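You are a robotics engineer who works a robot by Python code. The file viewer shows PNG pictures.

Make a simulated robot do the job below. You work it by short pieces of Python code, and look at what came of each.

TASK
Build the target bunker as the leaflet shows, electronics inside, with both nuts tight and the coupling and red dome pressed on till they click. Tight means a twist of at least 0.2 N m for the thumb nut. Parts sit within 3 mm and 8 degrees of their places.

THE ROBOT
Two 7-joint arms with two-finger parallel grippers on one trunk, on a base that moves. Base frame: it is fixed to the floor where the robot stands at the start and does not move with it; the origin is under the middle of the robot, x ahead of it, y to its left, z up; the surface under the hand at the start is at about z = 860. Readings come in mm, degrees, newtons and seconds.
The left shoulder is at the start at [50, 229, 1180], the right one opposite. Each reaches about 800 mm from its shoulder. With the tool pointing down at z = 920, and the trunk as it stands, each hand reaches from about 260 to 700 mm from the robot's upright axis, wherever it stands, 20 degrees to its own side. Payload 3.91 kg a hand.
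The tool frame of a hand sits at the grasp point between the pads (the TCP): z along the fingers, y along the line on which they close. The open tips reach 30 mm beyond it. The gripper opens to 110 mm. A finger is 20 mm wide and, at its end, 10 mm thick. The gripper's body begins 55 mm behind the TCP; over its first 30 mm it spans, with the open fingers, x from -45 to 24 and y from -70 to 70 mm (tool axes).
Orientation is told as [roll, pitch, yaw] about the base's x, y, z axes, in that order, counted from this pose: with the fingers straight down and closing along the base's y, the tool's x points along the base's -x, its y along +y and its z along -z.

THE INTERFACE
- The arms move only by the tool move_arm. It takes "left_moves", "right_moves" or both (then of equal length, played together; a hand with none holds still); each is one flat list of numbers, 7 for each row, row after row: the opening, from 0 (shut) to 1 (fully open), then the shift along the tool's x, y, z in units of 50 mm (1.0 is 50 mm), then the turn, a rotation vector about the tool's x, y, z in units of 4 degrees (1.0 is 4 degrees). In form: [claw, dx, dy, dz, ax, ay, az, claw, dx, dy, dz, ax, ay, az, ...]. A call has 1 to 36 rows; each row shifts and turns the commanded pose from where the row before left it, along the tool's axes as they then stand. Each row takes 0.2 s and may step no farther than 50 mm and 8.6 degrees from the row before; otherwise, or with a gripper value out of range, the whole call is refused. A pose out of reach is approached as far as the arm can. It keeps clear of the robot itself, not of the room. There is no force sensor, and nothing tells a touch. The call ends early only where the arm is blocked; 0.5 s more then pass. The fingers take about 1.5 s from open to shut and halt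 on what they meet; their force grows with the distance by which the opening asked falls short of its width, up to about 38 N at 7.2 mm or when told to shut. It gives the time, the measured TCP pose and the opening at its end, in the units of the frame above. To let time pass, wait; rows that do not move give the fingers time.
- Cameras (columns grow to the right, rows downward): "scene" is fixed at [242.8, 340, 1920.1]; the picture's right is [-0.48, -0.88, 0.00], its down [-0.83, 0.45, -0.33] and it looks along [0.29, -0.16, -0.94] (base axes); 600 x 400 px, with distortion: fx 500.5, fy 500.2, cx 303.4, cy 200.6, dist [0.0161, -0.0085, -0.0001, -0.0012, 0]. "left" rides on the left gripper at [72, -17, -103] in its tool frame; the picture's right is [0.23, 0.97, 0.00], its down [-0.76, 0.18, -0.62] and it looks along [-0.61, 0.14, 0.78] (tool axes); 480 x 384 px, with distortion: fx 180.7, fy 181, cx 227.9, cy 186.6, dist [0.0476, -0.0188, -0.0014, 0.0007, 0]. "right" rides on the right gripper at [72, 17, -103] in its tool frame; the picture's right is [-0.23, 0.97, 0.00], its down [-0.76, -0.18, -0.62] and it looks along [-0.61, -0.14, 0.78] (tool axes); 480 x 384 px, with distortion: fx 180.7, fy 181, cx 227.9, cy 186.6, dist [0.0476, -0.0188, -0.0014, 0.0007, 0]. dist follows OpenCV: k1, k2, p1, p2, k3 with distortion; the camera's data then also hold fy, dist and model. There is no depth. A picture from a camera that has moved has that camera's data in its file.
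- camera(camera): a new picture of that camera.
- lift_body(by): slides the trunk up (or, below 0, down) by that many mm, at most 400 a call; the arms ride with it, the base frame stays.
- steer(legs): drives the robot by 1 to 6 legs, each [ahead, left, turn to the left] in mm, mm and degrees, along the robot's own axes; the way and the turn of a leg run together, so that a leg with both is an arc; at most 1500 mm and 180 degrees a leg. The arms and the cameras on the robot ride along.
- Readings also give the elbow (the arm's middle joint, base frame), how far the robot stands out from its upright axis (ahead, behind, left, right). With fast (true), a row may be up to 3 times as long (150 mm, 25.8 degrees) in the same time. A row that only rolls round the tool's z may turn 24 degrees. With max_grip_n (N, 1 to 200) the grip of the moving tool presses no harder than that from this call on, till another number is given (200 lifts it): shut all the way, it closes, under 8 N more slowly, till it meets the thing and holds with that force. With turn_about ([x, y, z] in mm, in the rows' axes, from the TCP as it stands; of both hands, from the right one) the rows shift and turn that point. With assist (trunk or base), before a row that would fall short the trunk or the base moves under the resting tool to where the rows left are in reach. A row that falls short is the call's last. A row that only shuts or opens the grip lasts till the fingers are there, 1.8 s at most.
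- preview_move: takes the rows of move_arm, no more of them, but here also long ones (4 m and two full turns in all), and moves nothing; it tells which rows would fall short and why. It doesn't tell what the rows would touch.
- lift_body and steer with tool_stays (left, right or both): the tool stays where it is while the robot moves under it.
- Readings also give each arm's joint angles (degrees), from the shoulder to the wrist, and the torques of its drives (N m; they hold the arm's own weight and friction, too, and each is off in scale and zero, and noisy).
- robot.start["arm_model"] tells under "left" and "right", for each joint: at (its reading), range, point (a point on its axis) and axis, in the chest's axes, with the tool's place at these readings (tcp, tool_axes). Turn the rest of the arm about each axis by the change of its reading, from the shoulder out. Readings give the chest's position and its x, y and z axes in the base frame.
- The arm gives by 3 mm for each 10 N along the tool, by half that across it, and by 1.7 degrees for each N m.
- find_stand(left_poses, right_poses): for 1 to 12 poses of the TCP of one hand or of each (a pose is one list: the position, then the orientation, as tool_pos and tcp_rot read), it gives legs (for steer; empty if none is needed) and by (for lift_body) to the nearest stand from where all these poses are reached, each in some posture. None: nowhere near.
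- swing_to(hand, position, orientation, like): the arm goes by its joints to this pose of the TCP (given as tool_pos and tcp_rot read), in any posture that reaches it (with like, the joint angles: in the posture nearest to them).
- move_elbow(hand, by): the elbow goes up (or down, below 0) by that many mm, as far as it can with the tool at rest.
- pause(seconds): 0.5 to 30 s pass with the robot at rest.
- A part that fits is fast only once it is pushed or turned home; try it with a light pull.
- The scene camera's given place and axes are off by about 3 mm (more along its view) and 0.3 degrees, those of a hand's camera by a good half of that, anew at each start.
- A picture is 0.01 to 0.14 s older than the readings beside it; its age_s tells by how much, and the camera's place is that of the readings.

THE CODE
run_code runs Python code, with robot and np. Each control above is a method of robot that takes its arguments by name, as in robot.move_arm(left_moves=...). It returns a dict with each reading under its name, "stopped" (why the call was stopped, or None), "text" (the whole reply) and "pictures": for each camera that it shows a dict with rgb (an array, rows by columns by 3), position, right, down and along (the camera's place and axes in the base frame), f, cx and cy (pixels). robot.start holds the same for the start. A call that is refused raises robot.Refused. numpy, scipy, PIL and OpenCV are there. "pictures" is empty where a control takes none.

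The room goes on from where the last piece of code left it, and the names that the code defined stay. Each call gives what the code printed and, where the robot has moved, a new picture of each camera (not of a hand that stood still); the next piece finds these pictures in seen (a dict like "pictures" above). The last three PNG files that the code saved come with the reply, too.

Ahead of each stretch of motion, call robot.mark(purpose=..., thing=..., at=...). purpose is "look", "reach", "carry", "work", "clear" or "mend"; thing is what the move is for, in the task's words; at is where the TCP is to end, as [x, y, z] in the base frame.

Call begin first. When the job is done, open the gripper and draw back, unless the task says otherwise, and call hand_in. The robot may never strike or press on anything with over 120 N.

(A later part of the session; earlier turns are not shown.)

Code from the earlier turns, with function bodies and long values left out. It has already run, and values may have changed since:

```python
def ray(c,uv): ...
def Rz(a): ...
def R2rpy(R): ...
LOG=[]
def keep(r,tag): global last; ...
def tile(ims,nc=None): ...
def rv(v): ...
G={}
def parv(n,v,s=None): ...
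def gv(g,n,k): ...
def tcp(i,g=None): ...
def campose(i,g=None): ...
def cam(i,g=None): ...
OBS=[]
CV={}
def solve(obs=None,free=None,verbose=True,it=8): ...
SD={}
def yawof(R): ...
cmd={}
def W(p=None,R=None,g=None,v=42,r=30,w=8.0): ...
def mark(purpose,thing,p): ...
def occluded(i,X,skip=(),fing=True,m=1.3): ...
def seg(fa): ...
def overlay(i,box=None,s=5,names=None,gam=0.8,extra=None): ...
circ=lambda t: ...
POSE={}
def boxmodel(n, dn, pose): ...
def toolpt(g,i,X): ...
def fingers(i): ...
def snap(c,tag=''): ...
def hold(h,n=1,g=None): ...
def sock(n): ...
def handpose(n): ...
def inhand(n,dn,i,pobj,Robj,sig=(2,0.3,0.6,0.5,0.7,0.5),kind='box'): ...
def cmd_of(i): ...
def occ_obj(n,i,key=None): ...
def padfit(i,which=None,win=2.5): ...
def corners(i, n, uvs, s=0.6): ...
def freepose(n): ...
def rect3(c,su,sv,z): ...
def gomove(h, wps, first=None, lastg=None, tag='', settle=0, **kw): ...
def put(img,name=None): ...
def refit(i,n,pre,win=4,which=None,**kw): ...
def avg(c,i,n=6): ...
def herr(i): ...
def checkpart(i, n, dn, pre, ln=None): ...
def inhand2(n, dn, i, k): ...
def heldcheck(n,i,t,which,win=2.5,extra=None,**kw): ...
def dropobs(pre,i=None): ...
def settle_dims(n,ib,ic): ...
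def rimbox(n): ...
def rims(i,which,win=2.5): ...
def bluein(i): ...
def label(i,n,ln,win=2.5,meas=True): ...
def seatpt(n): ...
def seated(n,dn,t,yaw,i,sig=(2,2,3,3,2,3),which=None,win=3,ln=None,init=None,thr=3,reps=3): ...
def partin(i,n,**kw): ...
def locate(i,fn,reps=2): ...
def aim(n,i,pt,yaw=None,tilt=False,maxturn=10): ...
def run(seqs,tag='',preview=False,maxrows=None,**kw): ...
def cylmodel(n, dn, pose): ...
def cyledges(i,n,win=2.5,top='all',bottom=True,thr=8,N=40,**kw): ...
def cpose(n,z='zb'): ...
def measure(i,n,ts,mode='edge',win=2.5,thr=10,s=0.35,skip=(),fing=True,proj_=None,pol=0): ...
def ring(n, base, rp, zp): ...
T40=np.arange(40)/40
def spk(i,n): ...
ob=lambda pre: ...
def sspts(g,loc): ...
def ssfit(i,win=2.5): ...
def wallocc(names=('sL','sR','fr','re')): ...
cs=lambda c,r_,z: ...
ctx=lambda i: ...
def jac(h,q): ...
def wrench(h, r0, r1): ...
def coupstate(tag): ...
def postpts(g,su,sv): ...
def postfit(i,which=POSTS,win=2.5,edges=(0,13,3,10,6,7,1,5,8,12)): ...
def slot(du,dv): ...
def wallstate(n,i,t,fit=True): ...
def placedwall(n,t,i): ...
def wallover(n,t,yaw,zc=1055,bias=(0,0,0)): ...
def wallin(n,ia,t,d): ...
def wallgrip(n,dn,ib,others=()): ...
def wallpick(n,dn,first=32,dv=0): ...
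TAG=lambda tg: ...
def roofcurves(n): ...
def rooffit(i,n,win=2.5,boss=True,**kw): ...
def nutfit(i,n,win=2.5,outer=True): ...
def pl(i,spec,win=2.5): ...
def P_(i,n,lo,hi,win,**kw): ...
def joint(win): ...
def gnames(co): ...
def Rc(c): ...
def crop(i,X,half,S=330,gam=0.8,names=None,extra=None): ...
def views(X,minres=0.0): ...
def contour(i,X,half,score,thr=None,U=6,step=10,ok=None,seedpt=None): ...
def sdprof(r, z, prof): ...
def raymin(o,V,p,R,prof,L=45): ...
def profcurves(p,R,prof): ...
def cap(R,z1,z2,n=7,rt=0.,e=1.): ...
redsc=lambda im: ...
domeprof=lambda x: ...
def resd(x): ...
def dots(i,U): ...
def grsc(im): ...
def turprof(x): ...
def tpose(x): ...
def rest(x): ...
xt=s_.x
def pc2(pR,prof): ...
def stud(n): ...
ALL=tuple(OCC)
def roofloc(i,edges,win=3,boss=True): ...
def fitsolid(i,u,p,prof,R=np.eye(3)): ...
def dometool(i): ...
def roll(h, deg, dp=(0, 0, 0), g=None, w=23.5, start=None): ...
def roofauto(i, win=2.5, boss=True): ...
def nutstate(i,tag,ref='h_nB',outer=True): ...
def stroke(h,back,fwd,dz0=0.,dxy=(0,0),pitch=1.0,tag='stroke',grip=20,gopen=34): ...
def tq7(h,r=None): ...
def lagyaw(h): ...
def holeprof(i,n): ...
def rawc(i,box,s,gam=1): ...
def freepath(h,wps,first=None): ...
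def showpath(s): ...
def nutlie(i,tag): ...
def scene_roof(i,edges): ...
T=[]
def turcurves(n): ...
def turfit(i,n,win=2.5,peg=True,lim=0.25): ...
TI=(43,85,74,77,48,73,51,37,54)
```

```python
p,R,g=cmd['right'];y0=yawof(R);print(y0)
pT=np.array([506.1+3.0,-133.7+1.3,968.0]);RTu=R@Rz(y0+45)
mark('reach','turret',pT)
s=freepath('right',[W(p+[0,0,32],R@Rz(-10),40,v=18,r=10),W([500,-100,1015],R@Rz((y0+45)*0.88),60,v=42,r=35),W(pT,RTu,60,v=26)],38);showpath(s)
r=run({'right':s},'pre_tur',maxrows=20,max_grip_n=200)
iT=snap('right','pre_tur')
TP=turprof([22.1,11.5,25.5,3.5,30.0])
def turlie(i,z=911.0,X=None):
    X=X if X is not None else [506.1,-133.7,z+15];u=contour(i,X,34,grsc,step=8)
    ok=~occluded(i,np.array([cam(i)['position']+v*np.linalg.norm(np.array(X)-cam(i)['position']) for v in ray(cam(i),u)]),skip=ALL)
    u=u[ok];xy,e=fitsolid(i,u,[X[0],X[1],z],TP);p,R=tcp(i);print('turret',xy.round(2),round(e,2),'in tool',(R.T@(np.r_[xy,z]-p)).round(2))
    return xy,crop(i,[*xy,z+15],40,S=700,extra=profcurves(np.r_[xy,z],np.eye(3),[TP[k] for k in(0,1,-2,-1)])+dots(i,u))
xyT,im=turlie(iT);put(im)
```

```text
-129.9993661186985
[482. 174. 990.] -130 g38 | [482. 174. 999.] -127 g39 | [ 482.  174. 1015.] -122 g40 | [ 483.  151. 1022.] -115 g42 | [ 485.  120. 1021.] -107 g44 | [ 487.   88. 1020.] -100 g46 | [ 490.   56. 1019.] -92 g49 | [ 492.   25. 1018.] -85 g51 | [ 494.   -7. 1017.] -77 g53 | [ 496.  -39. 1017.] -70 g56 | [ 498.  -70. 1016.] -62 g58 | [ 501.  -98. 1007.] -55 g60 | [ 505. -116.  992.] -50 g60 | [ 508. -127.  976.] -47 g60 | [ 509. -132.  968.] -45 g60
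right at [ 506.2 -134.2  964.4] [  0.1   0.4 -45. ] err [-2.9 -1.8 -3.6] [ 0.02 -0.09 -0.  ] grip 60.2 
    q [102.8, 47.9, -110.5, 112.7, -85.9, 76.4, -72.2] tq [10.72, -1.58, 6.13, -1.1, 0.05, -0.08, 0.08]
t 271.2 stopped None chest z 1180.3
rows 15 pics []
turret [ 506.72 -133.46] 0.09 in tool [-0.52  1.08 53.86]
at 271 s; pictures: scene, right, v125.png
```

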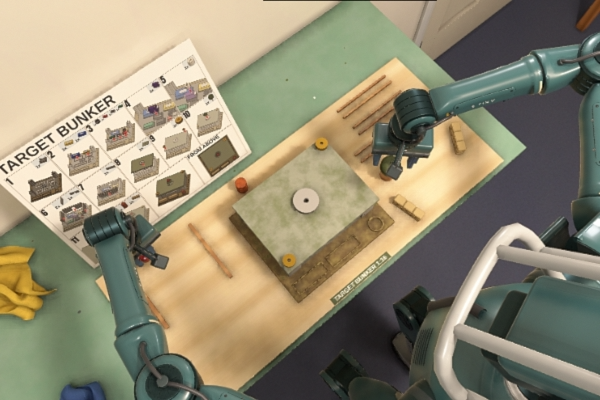

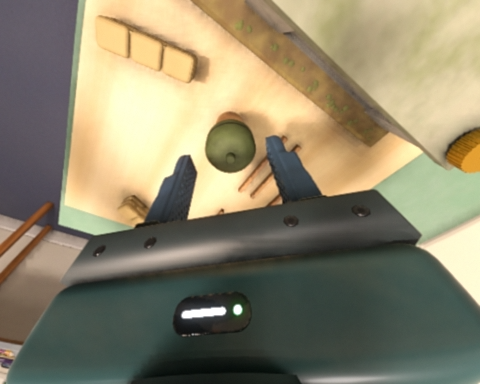

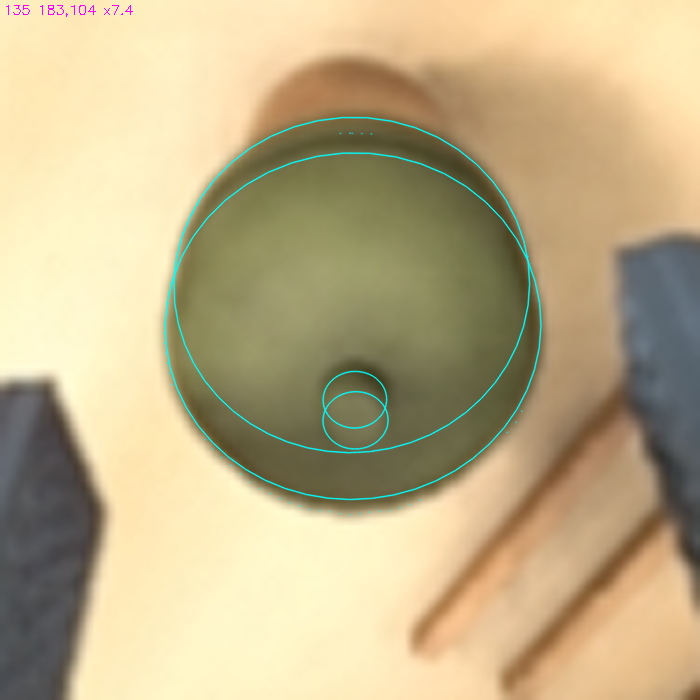

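```python
pt_,Rt_=tcp(iT);d=np.r_[xyT,911.0+33.0]-pt_;d[:2]=np.r_[xyT,0][:2]-(pt_+Rt_@[0,0,33])[:2];print(d)
pT2=cmd['right'][0]+d+[0,0,-0.5]
r=gomove('right',[W(pT2,None,56,v=10)],tag='at_tur')
iT2=snap('right','at_tur');xyT2,im=turlie(iT2);put(im)
```

```text
[  1.05341899   0.53525964 -20.85780541]
right at [ 506.8 -133.8  942.5] [  0.1   0.5 -45.1] err [-3.4 -1.9 -4.1] [ 0.09 -0.02 -0.1 ] grip 56.7 
    q [100.2, 47.3, -111.5, 112.0, -88.4, 74.2, -71.8] tq [10.67, -1.51, 5.85, -0.92, -0.06, -0.09, 0.1]
t 272.4 stopped None chest z 1180.3
rows 4 pics []
turret [ 506.66 -133.68] 0.08 in tool [3.000e-02 3.200e-01 3.157e+01]
at 272 s; pictures: scene, right, v126.png
```

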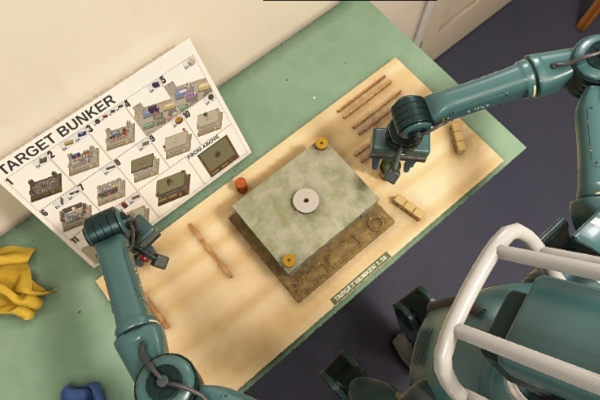

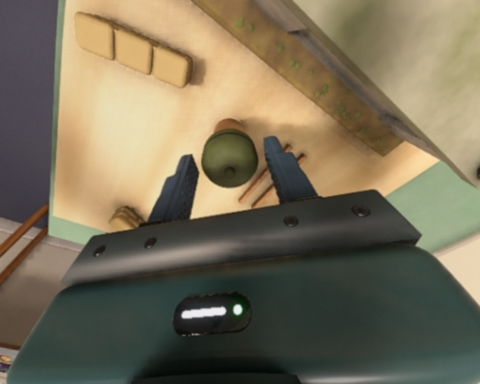

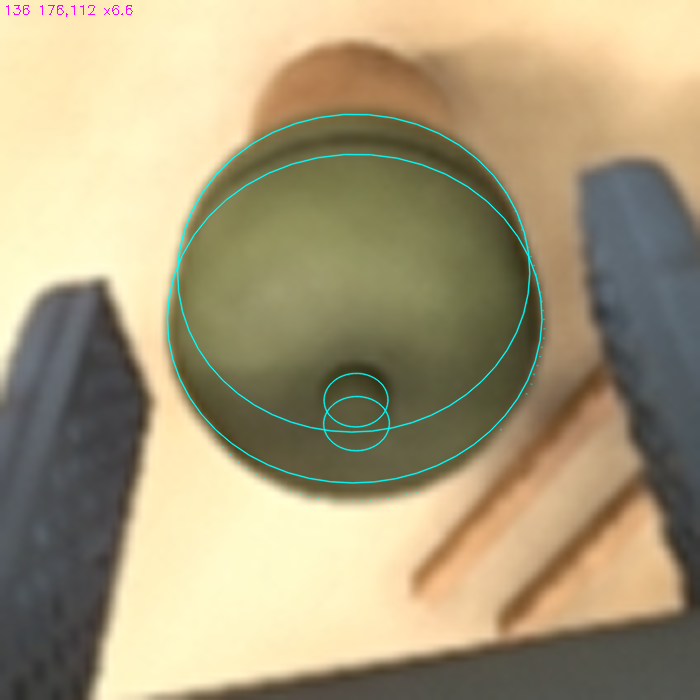

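```python
p,R,g=cmd['right'];he=herr(iT2);print(he)
pB=np.array([550.5,67.5,967.1+46+31.6])-np.array([-3.6,-1.8,-3.2])
mark('carry','turret',pB)
s=freepath('right',[W(p+[0,0,52],None,0,v=16,r=4),W([p[0]+3,p[1]+12,pB[2]+6],None,0,v=36,r=22),W(pB+[0,0,6],None,0,v=40,r=6),W(pB,None,0,v=10)],0);showpath(s)
r=run({'right':s},'over_boss',maxrows=22)
iB=snap('right','over_boss');isB=snap('scene','over_boss')
put(overlay(iB,(0,0,480,260),4,names=['roofI_t1','roofI_t0','roofI_t2','roofI_t3','roofIboss']))
put(overlay(isB,(260,130,420,240),8))
```

```text
[-3.5543057  -2.28697832 -4.07297145]
[ 510. -132.  947.] -45 g0 | [ 510. -132.  954.] -45 g0 | [ 510. -132.  969.] -45 g0 | [ 510. -132.  984.] -45 g0 | [ 510. -132.  999.] -45 g0 | [ 512. -125. 1032.] -45 g0 | [ 517. -102. 1054.] -45 g0 | [ 525.  -65. 1054.] -45 g0 | [ 533.  -29. 1054.] -45 g0 | [ 541.    8. 1054.] -45 g0 | [ 549.   44. 1054.] -45 g0 | [ 554.   69. 1052.] -45 g0 | [ 554.   69. 1048.] -45 g0
right at [ 550.1   67.7 1044.5] [  0.1   0.5 -45.1] err [-4.  -1.6 -3.4] [ 0.09 -0.02 -0.1 ] grip 42.7 
    q [106.1, 11.0, -101.7, 84.5, -73.0, 83.0, -64.1] tq [13.34, 0.84, 5.91, -1.93, -0.1, -0.15, 0.13]
t 275.8 stopped None chest z 1182.2
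rows 13 pics []
at 276 s; pictures: scene, right, v127.png, v128.png
```

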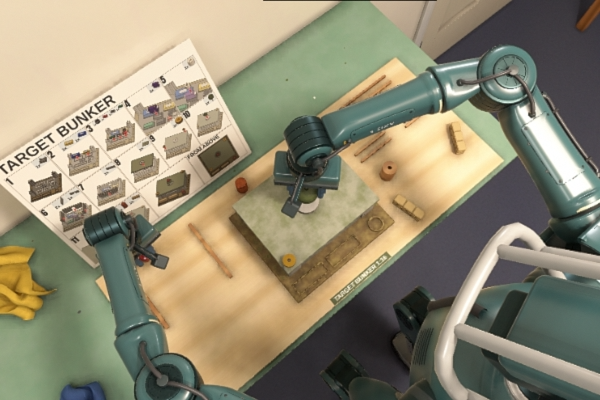

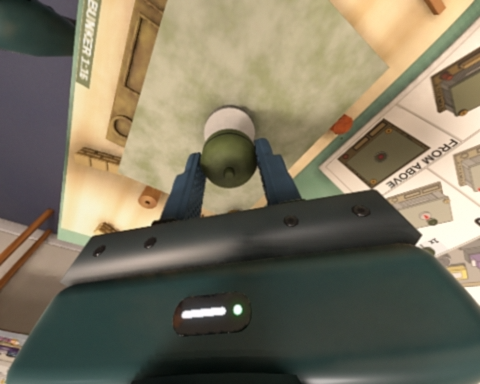

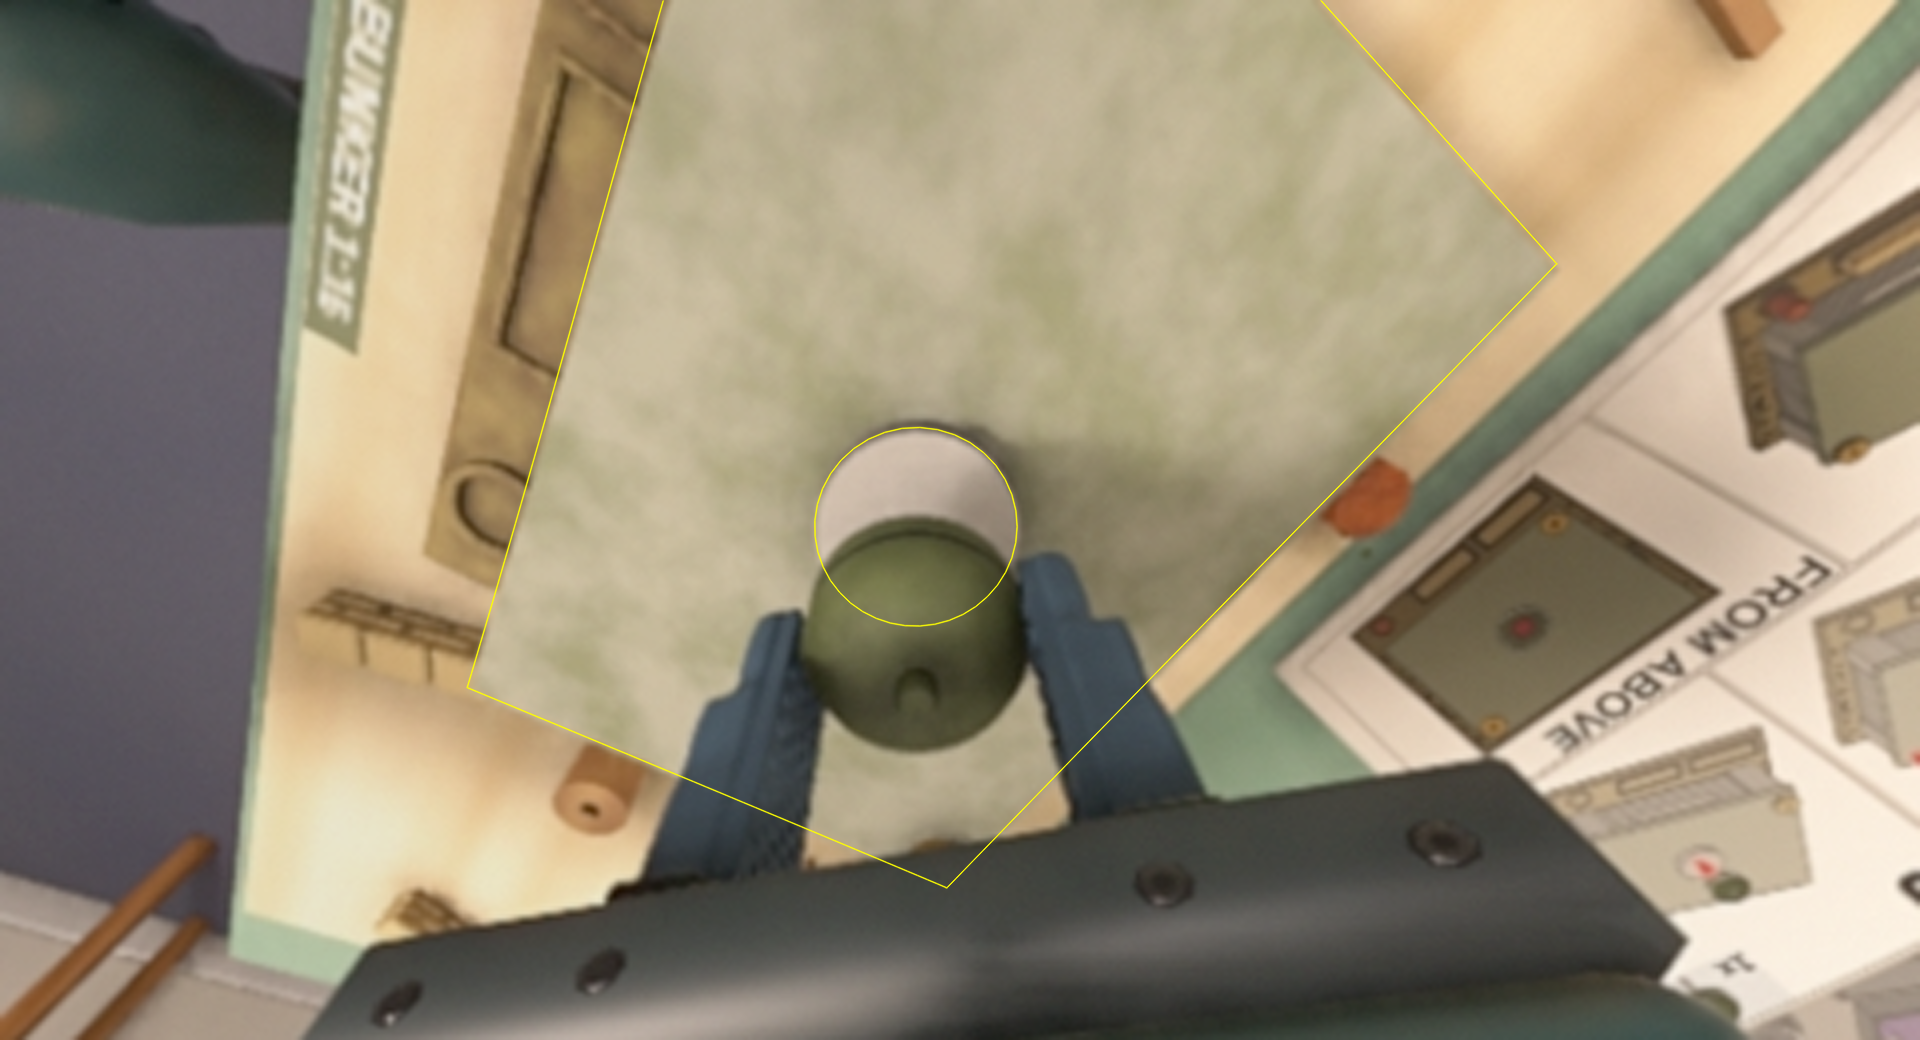

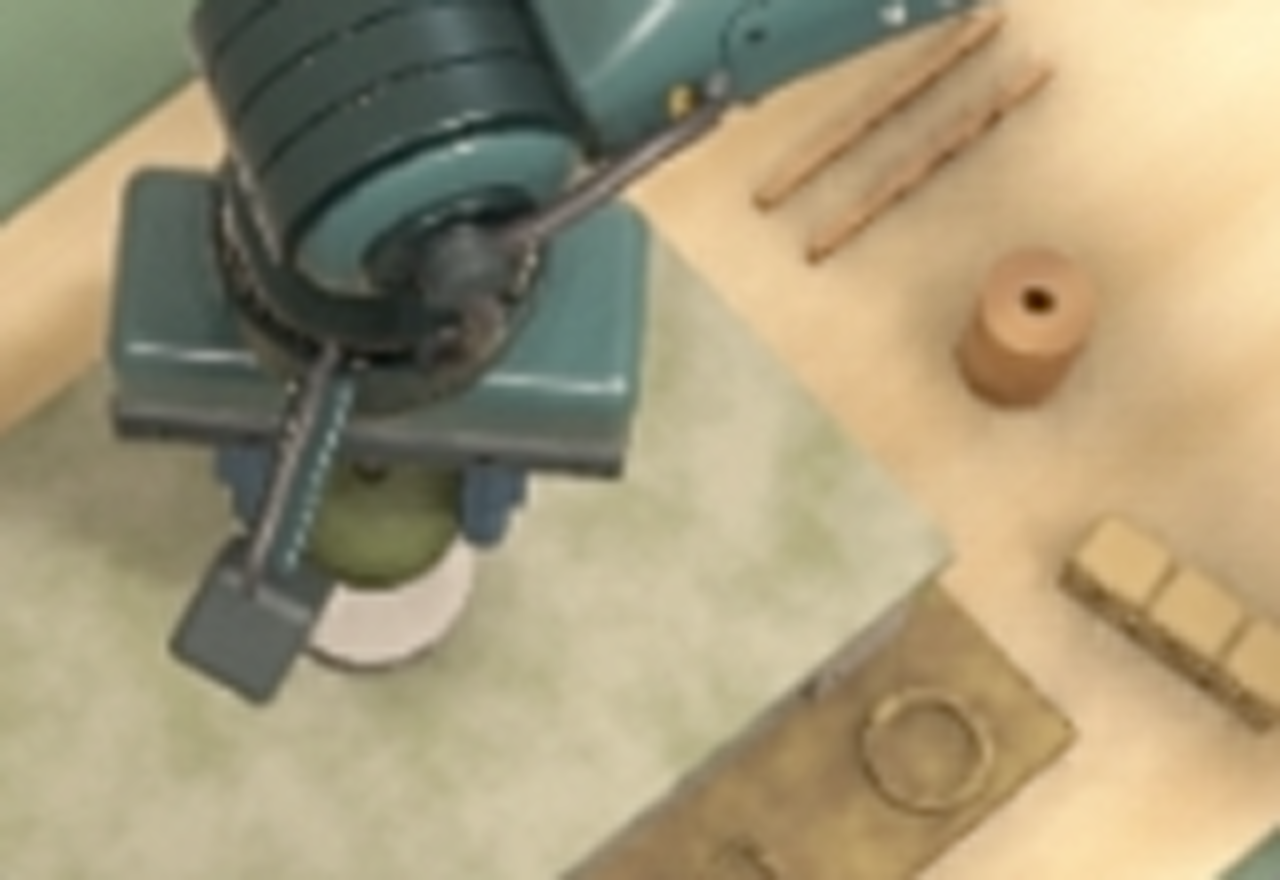

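```python
def locroof(i,occr=24,occz=24):
    for rep in range(3):
        roofauto(i,3 if rep==0 else 2,boss=False)
        pt,Rt=tcp(i);c=cam(i);X=CV['roofIboss'](G,T40,i);V=X-c['position'];V/=np.linalg.norm(V,axis=1,keepdims=True)
        dd=raymin(c['position'],V,pt+Rt@[0,0,31.6],np.eye(3),TP,40)
        measure(i,'roofIboss',T40[dd>2.5],'edge',2.2,5,skip=ALL,pol=-1,s=0.3)
        solve(obs=[o for o in OBS if o['i']==i],free=[f'i{i}_'],verbose=False)
    print(i,'tcp',tcp(i)[0].round(2),R2rpy(tcp(i)[1]).round(2),'herr',herr(i).round(2),'sd',[round(float(SD[f'i{i}_{k}']),2) for k in range(3)])
locroof(iB)
put(tile([rawc(i,(190,115,270,200),10,0.7) for i in (iT2,iB)],2))
a=LOG[iT2]['rgb'].astype(np.float32);b=LOG[iB]['rgb'].astype(np.float32)
pt_,Rt_=tcp(iB);pt0,Rt0=tcp(iT2);eT=Rt0.T@(np.r_[xyT2,911]-pt0);eT[1]=0;RTin=Rt0.T
Xc=pt_+Rt_@eT;Rt2=Rt_@RTin;print(Xc.round(2),'axis',Rt2[:,2].round(4),'tip',(Xc-40*Rt2[:,2]).round(2))
put(crop(iB,Xc+[0,0,15],40,S=800,extra=profcurves(Xc,Rt2,[TP[k] for k in(0,1,2,3,4,-2,-1)])))
```

```text
137 tcp [ 549.42   67.91 1044.13] [  0.15   0.52 -44.94] herr [-4.68 -1.39 -3.77] sd [0.18, 0.18, 0.21]
[ 549.25   68.2  1012.56] axis [ 1.0e-04 -1.5e-03  1.0e+00] tip [549.25  68.26 972.56]
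at 276 s; pictures: v129.png, v130.png
```

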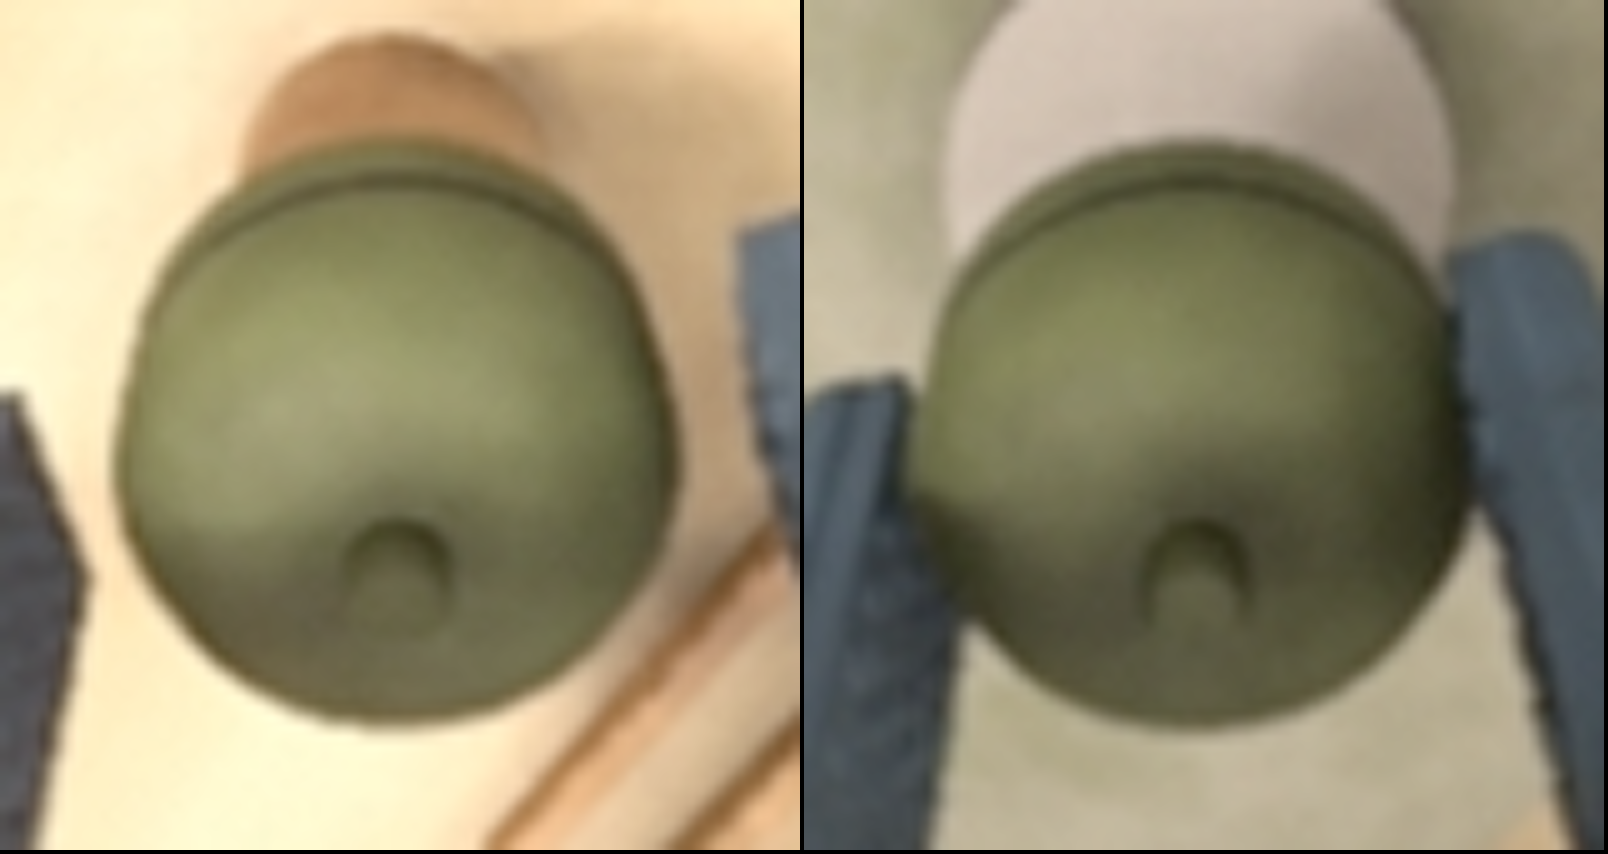

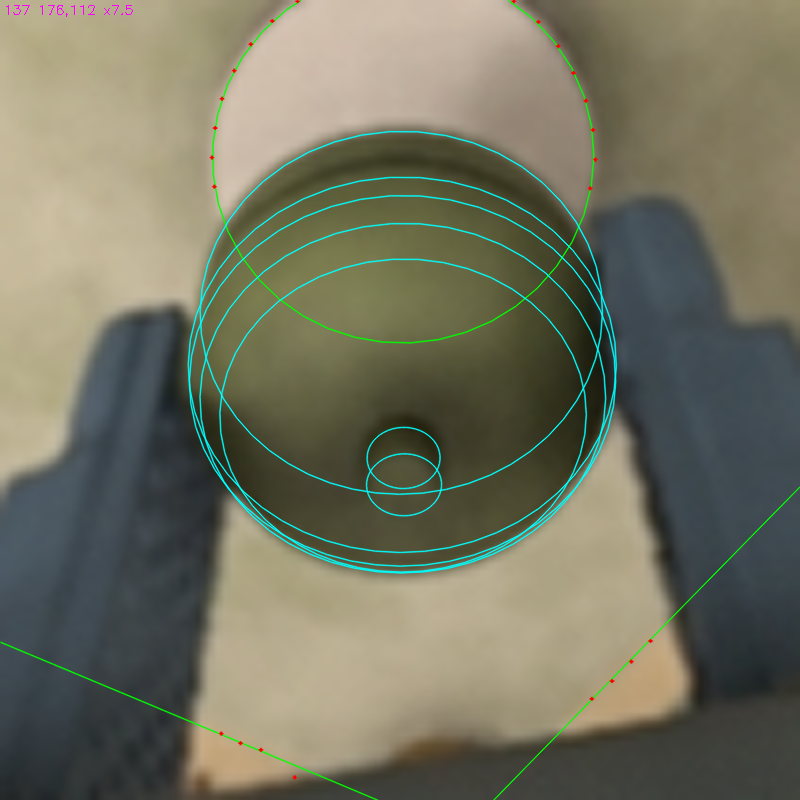

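```python
p,R,g=cmd['right'];q=p+[1.5,-0.9,0]
mark('carry','turret',q+[0,0,-45.5])
r0=last
r=gomove('right',[W(q+[0,0,-3],None,v=4,r=1.5),W(q+[0,0,-30],None,v=10,r=0),W(q+[0,0,-39],None,v=4)],tag='in_boss');print(wrench('right',r0,r))
iB2=snap('right','in_boss');locroof(iB2)
pt_,Rt_=tcp(iB2);Xc=pt_+Rt_@eT;print(Xc.round(2))
put(tile([rawc(i,(190,115,270,200),10,0.7) for i in (iB,iB2)],2))
```

```text
right at [ 552.3   65.2 1005.1] [  0.1   0.5 -45.1] err [-3.3 -3.2 -3.8] [ 0.09 -0.02 -0.1 ] grip 42.7 
    q [102.5, 11.0, -104.0, 85.1, -76.3, 79.5, -63.7] tq [13.17, 0.0, 6.07, -2.13, -0.01, -0.01, 0.06]
t 277.9 stopped None chest z 1182.2
rows 8 pics []
[-0.7  0.1  0.1]
139 tcp [ 551.46   66.05 1004.71] [  0.1    0.56 -44.95] herr [-4.14 -2.35 -4.19] sd [0.13, 0.13, 0.14]
[551.26  66.33 973.14]
at 278 s; pictures: scene, right, v131.png
```

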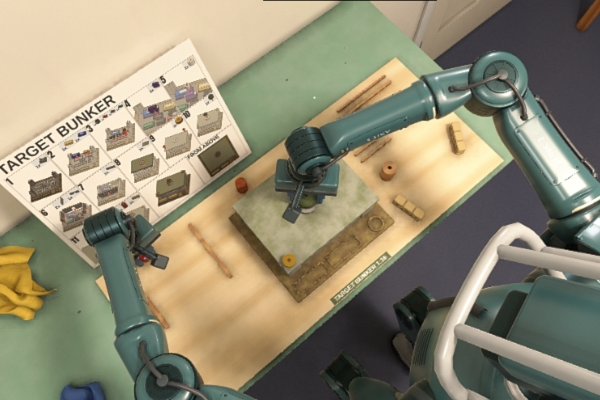

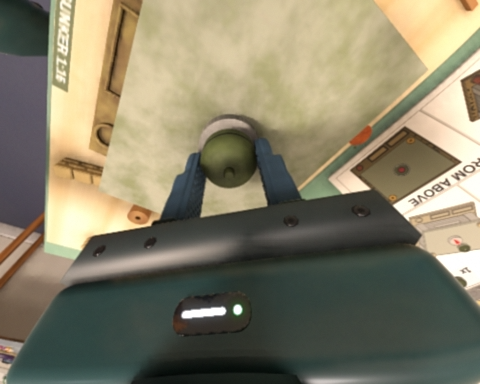

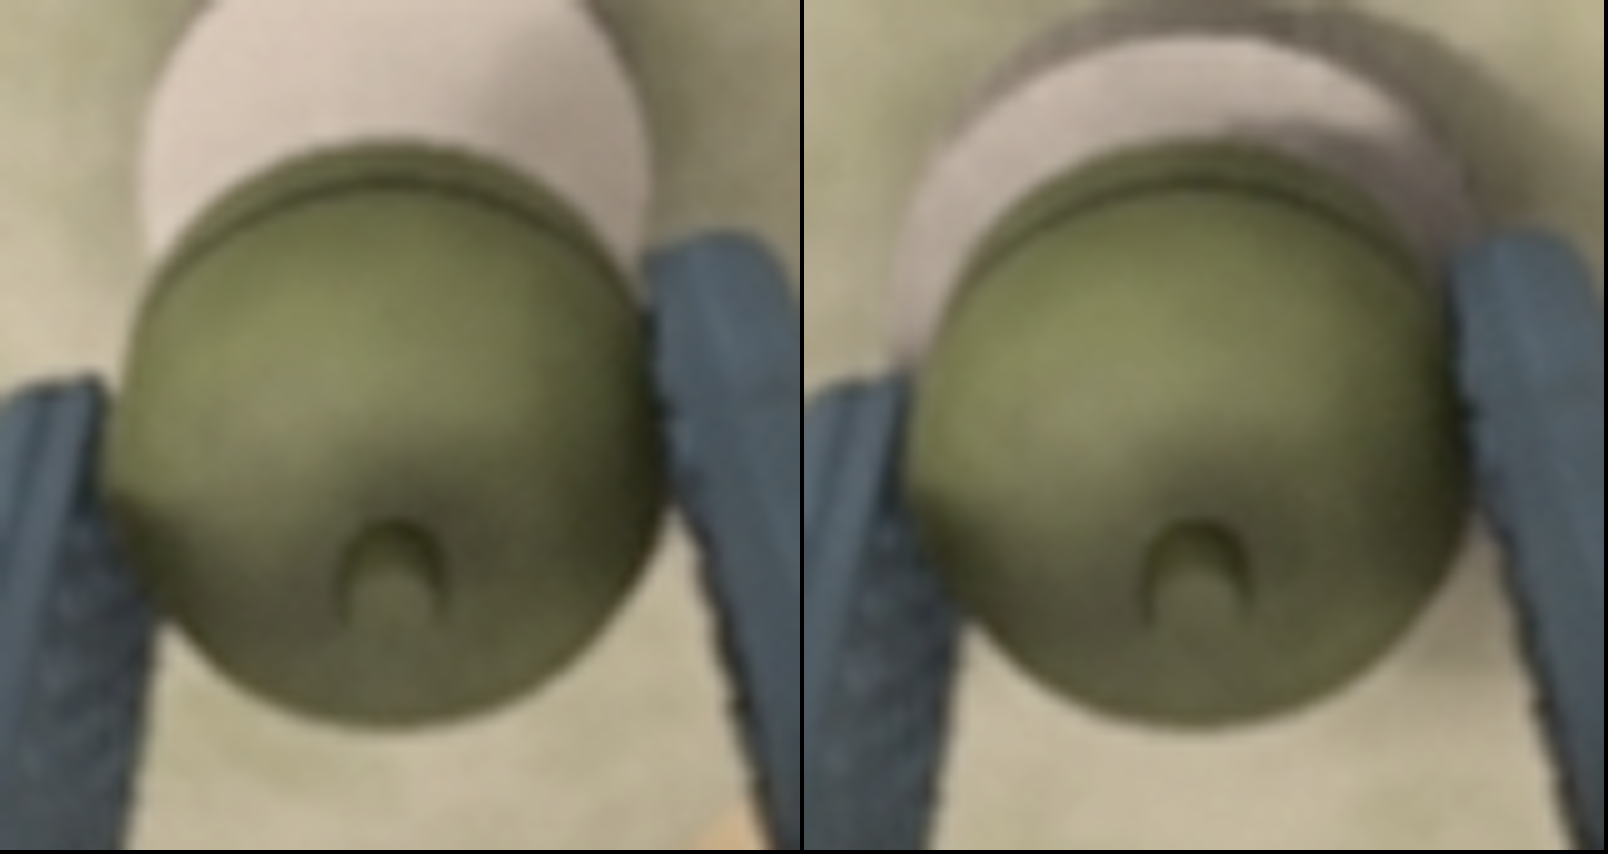

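```python
r0=last
r=gomove('right',[W(q+[-0.2,0.3,-46.6],None,v=3)],tag='seat_tur');print(wrench('right',r0,r))
iB3=snap('right','seat_tur');locroof(iB3)
pt_,Rt_=tcp(iB3);Xc=pt_+Rt_@eT;print(Xc.round(2))
put(tile([rawc(i,(190,115,270,200),10,0.7) for i in (iB2,iB3)],2))
```

```text
right at [551.9  65.  999.1] [  0.2   0.5 -45.1] err [-3.5 -3.7 -2.2] [ 0.16 -0.09 -0.1 ] grip 42.7 
    q [101.9, 10.9, -104.3, 85.1, -76.8, 79.0, -63.6] tq [10.83, -0.43, 4.94, -1.78, -0.04, -0.22, 0.01]
t 278.9 stopped None chest z 1182.3
rows 4 pics []
[ 0.4  1.1 -5.4]
140 tcp [551.1   66.79 999.53] [  0.28   0.51 -44.95] herr [-4.3  -1.91 -1.77] sd [0.13, 0.13, 0.14]
[550.99  67.12 967.96]
at 279 s; pictures: scene, right, v132.png
```

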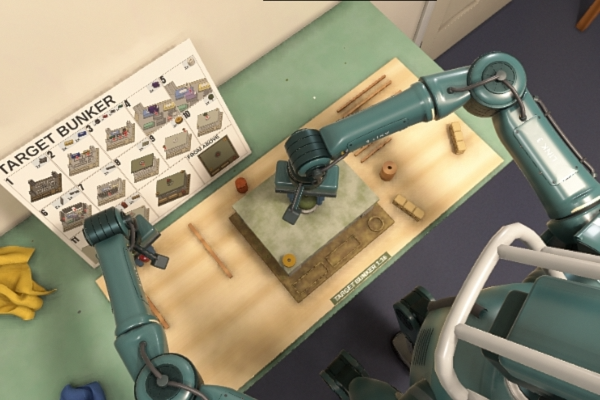

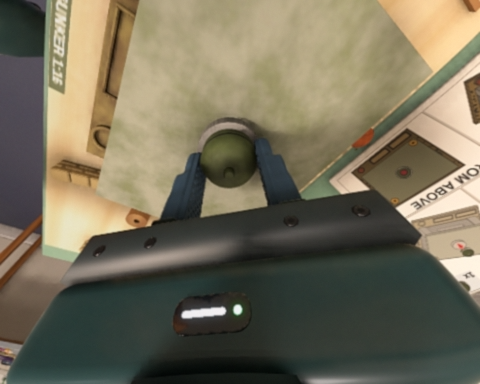

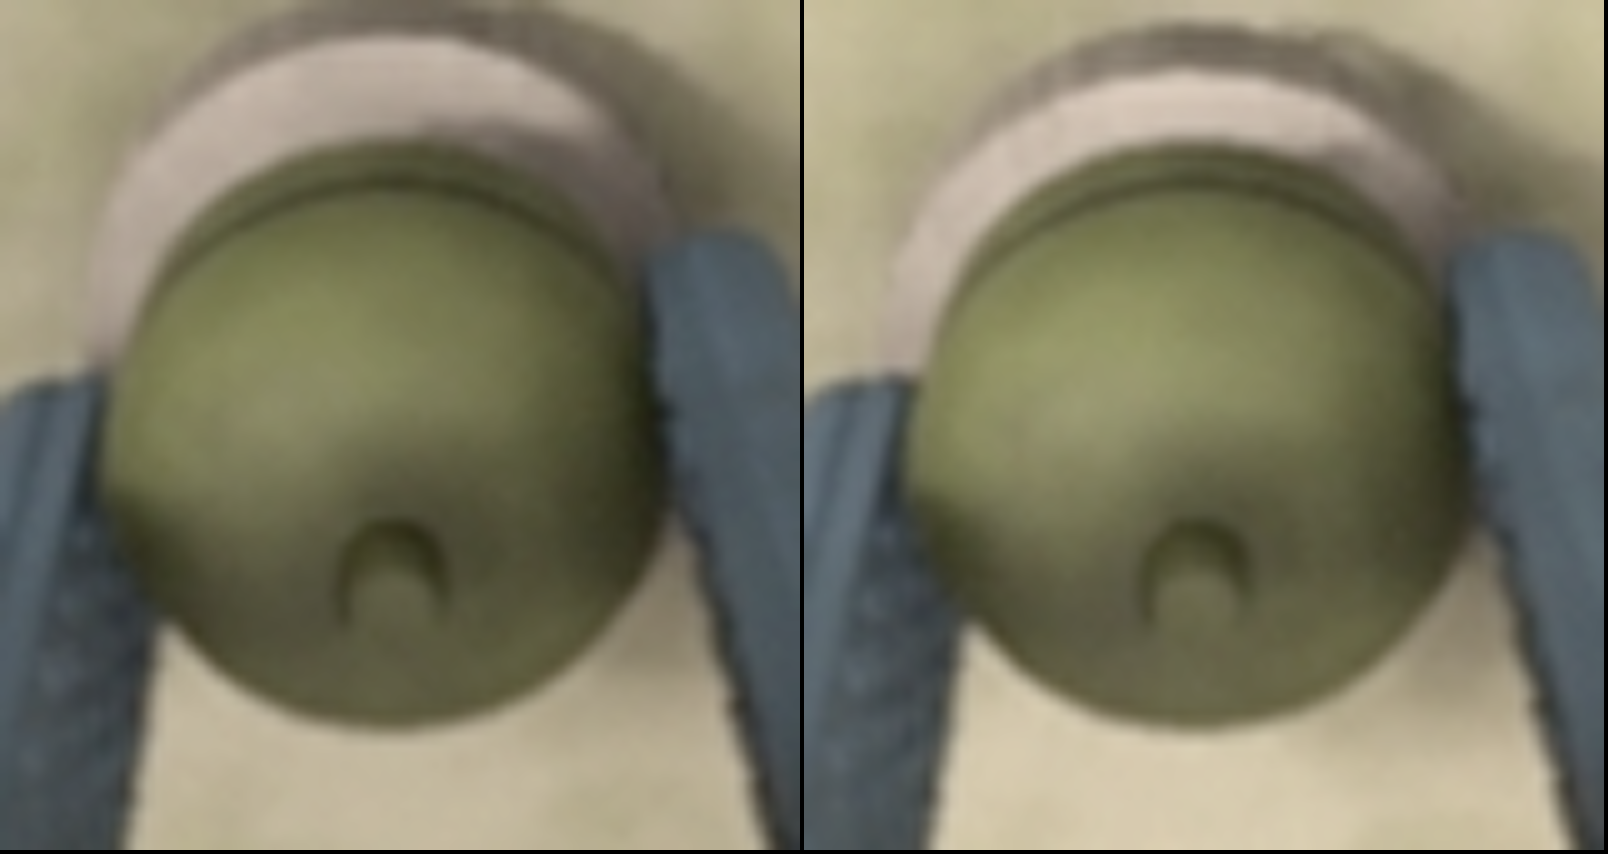

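```python
for X,h in (([418,-112,880],55),([466,-312,880],55)):
    vs=views(X);print([(float(a),b) for a,b in vs[:16]])
    ims=[crop(i,X,h,S=330) for r_,i in vs[:18]];put(tile([x for x in ims if x is not None],6))
X=[688,136,885];vs=views(X);print([(float(a),b) for a,b in vs[:26]]);ims=[crop(i,X,30,S=250) for r_,i in vs[:32]];put(tile([x for x in ims if x is not None],8))
```

```text
[(1.47, 60), (1.47, 59), (1.34, 136), (1.23, 126), (1.19, 135), (1.12, 125), (1.12, 75), (1.12, 74), (1.07, 122), (0.93, 73), (0.82, 37), (0.7, 4), (0.67, 140), (0.66, 139), (0.6, 1), (0.59, 137)]
[(1.11, 33), (1.11, 32), (1.06, 126), (0.98, 125), (0.97, 31), (0.93, 69), (0.93, 67), (0.89, 46), (0.85, 53), (0.85, 52), (0.77, 58), (0.77, 51), (0.74, 80), (0.74, 79), (0.71, 7), (0.65, 85)]
[(1.89, 21), (1.89, 20), (1.48, 84), (1.47, 19), (1.44, 83), (1.34, 11), (1.25, 92), (1.22, 15), (1.2, 18), (1.2, 17), (1.2, 14), (1.18, 16), (1.17, 134), (1.16, 13), (1.16, 12), (1.14, 10), (1.05, 82), (1.03, 81), (0.8, 140), (0.79, 139), (0.74, 107), (0.74, 105), (0.74, 102), (0.74, 99), (0.69, 137), (0.63, 76)]
at 279 s; pictures: v133.png, v134.png, v135.png
```

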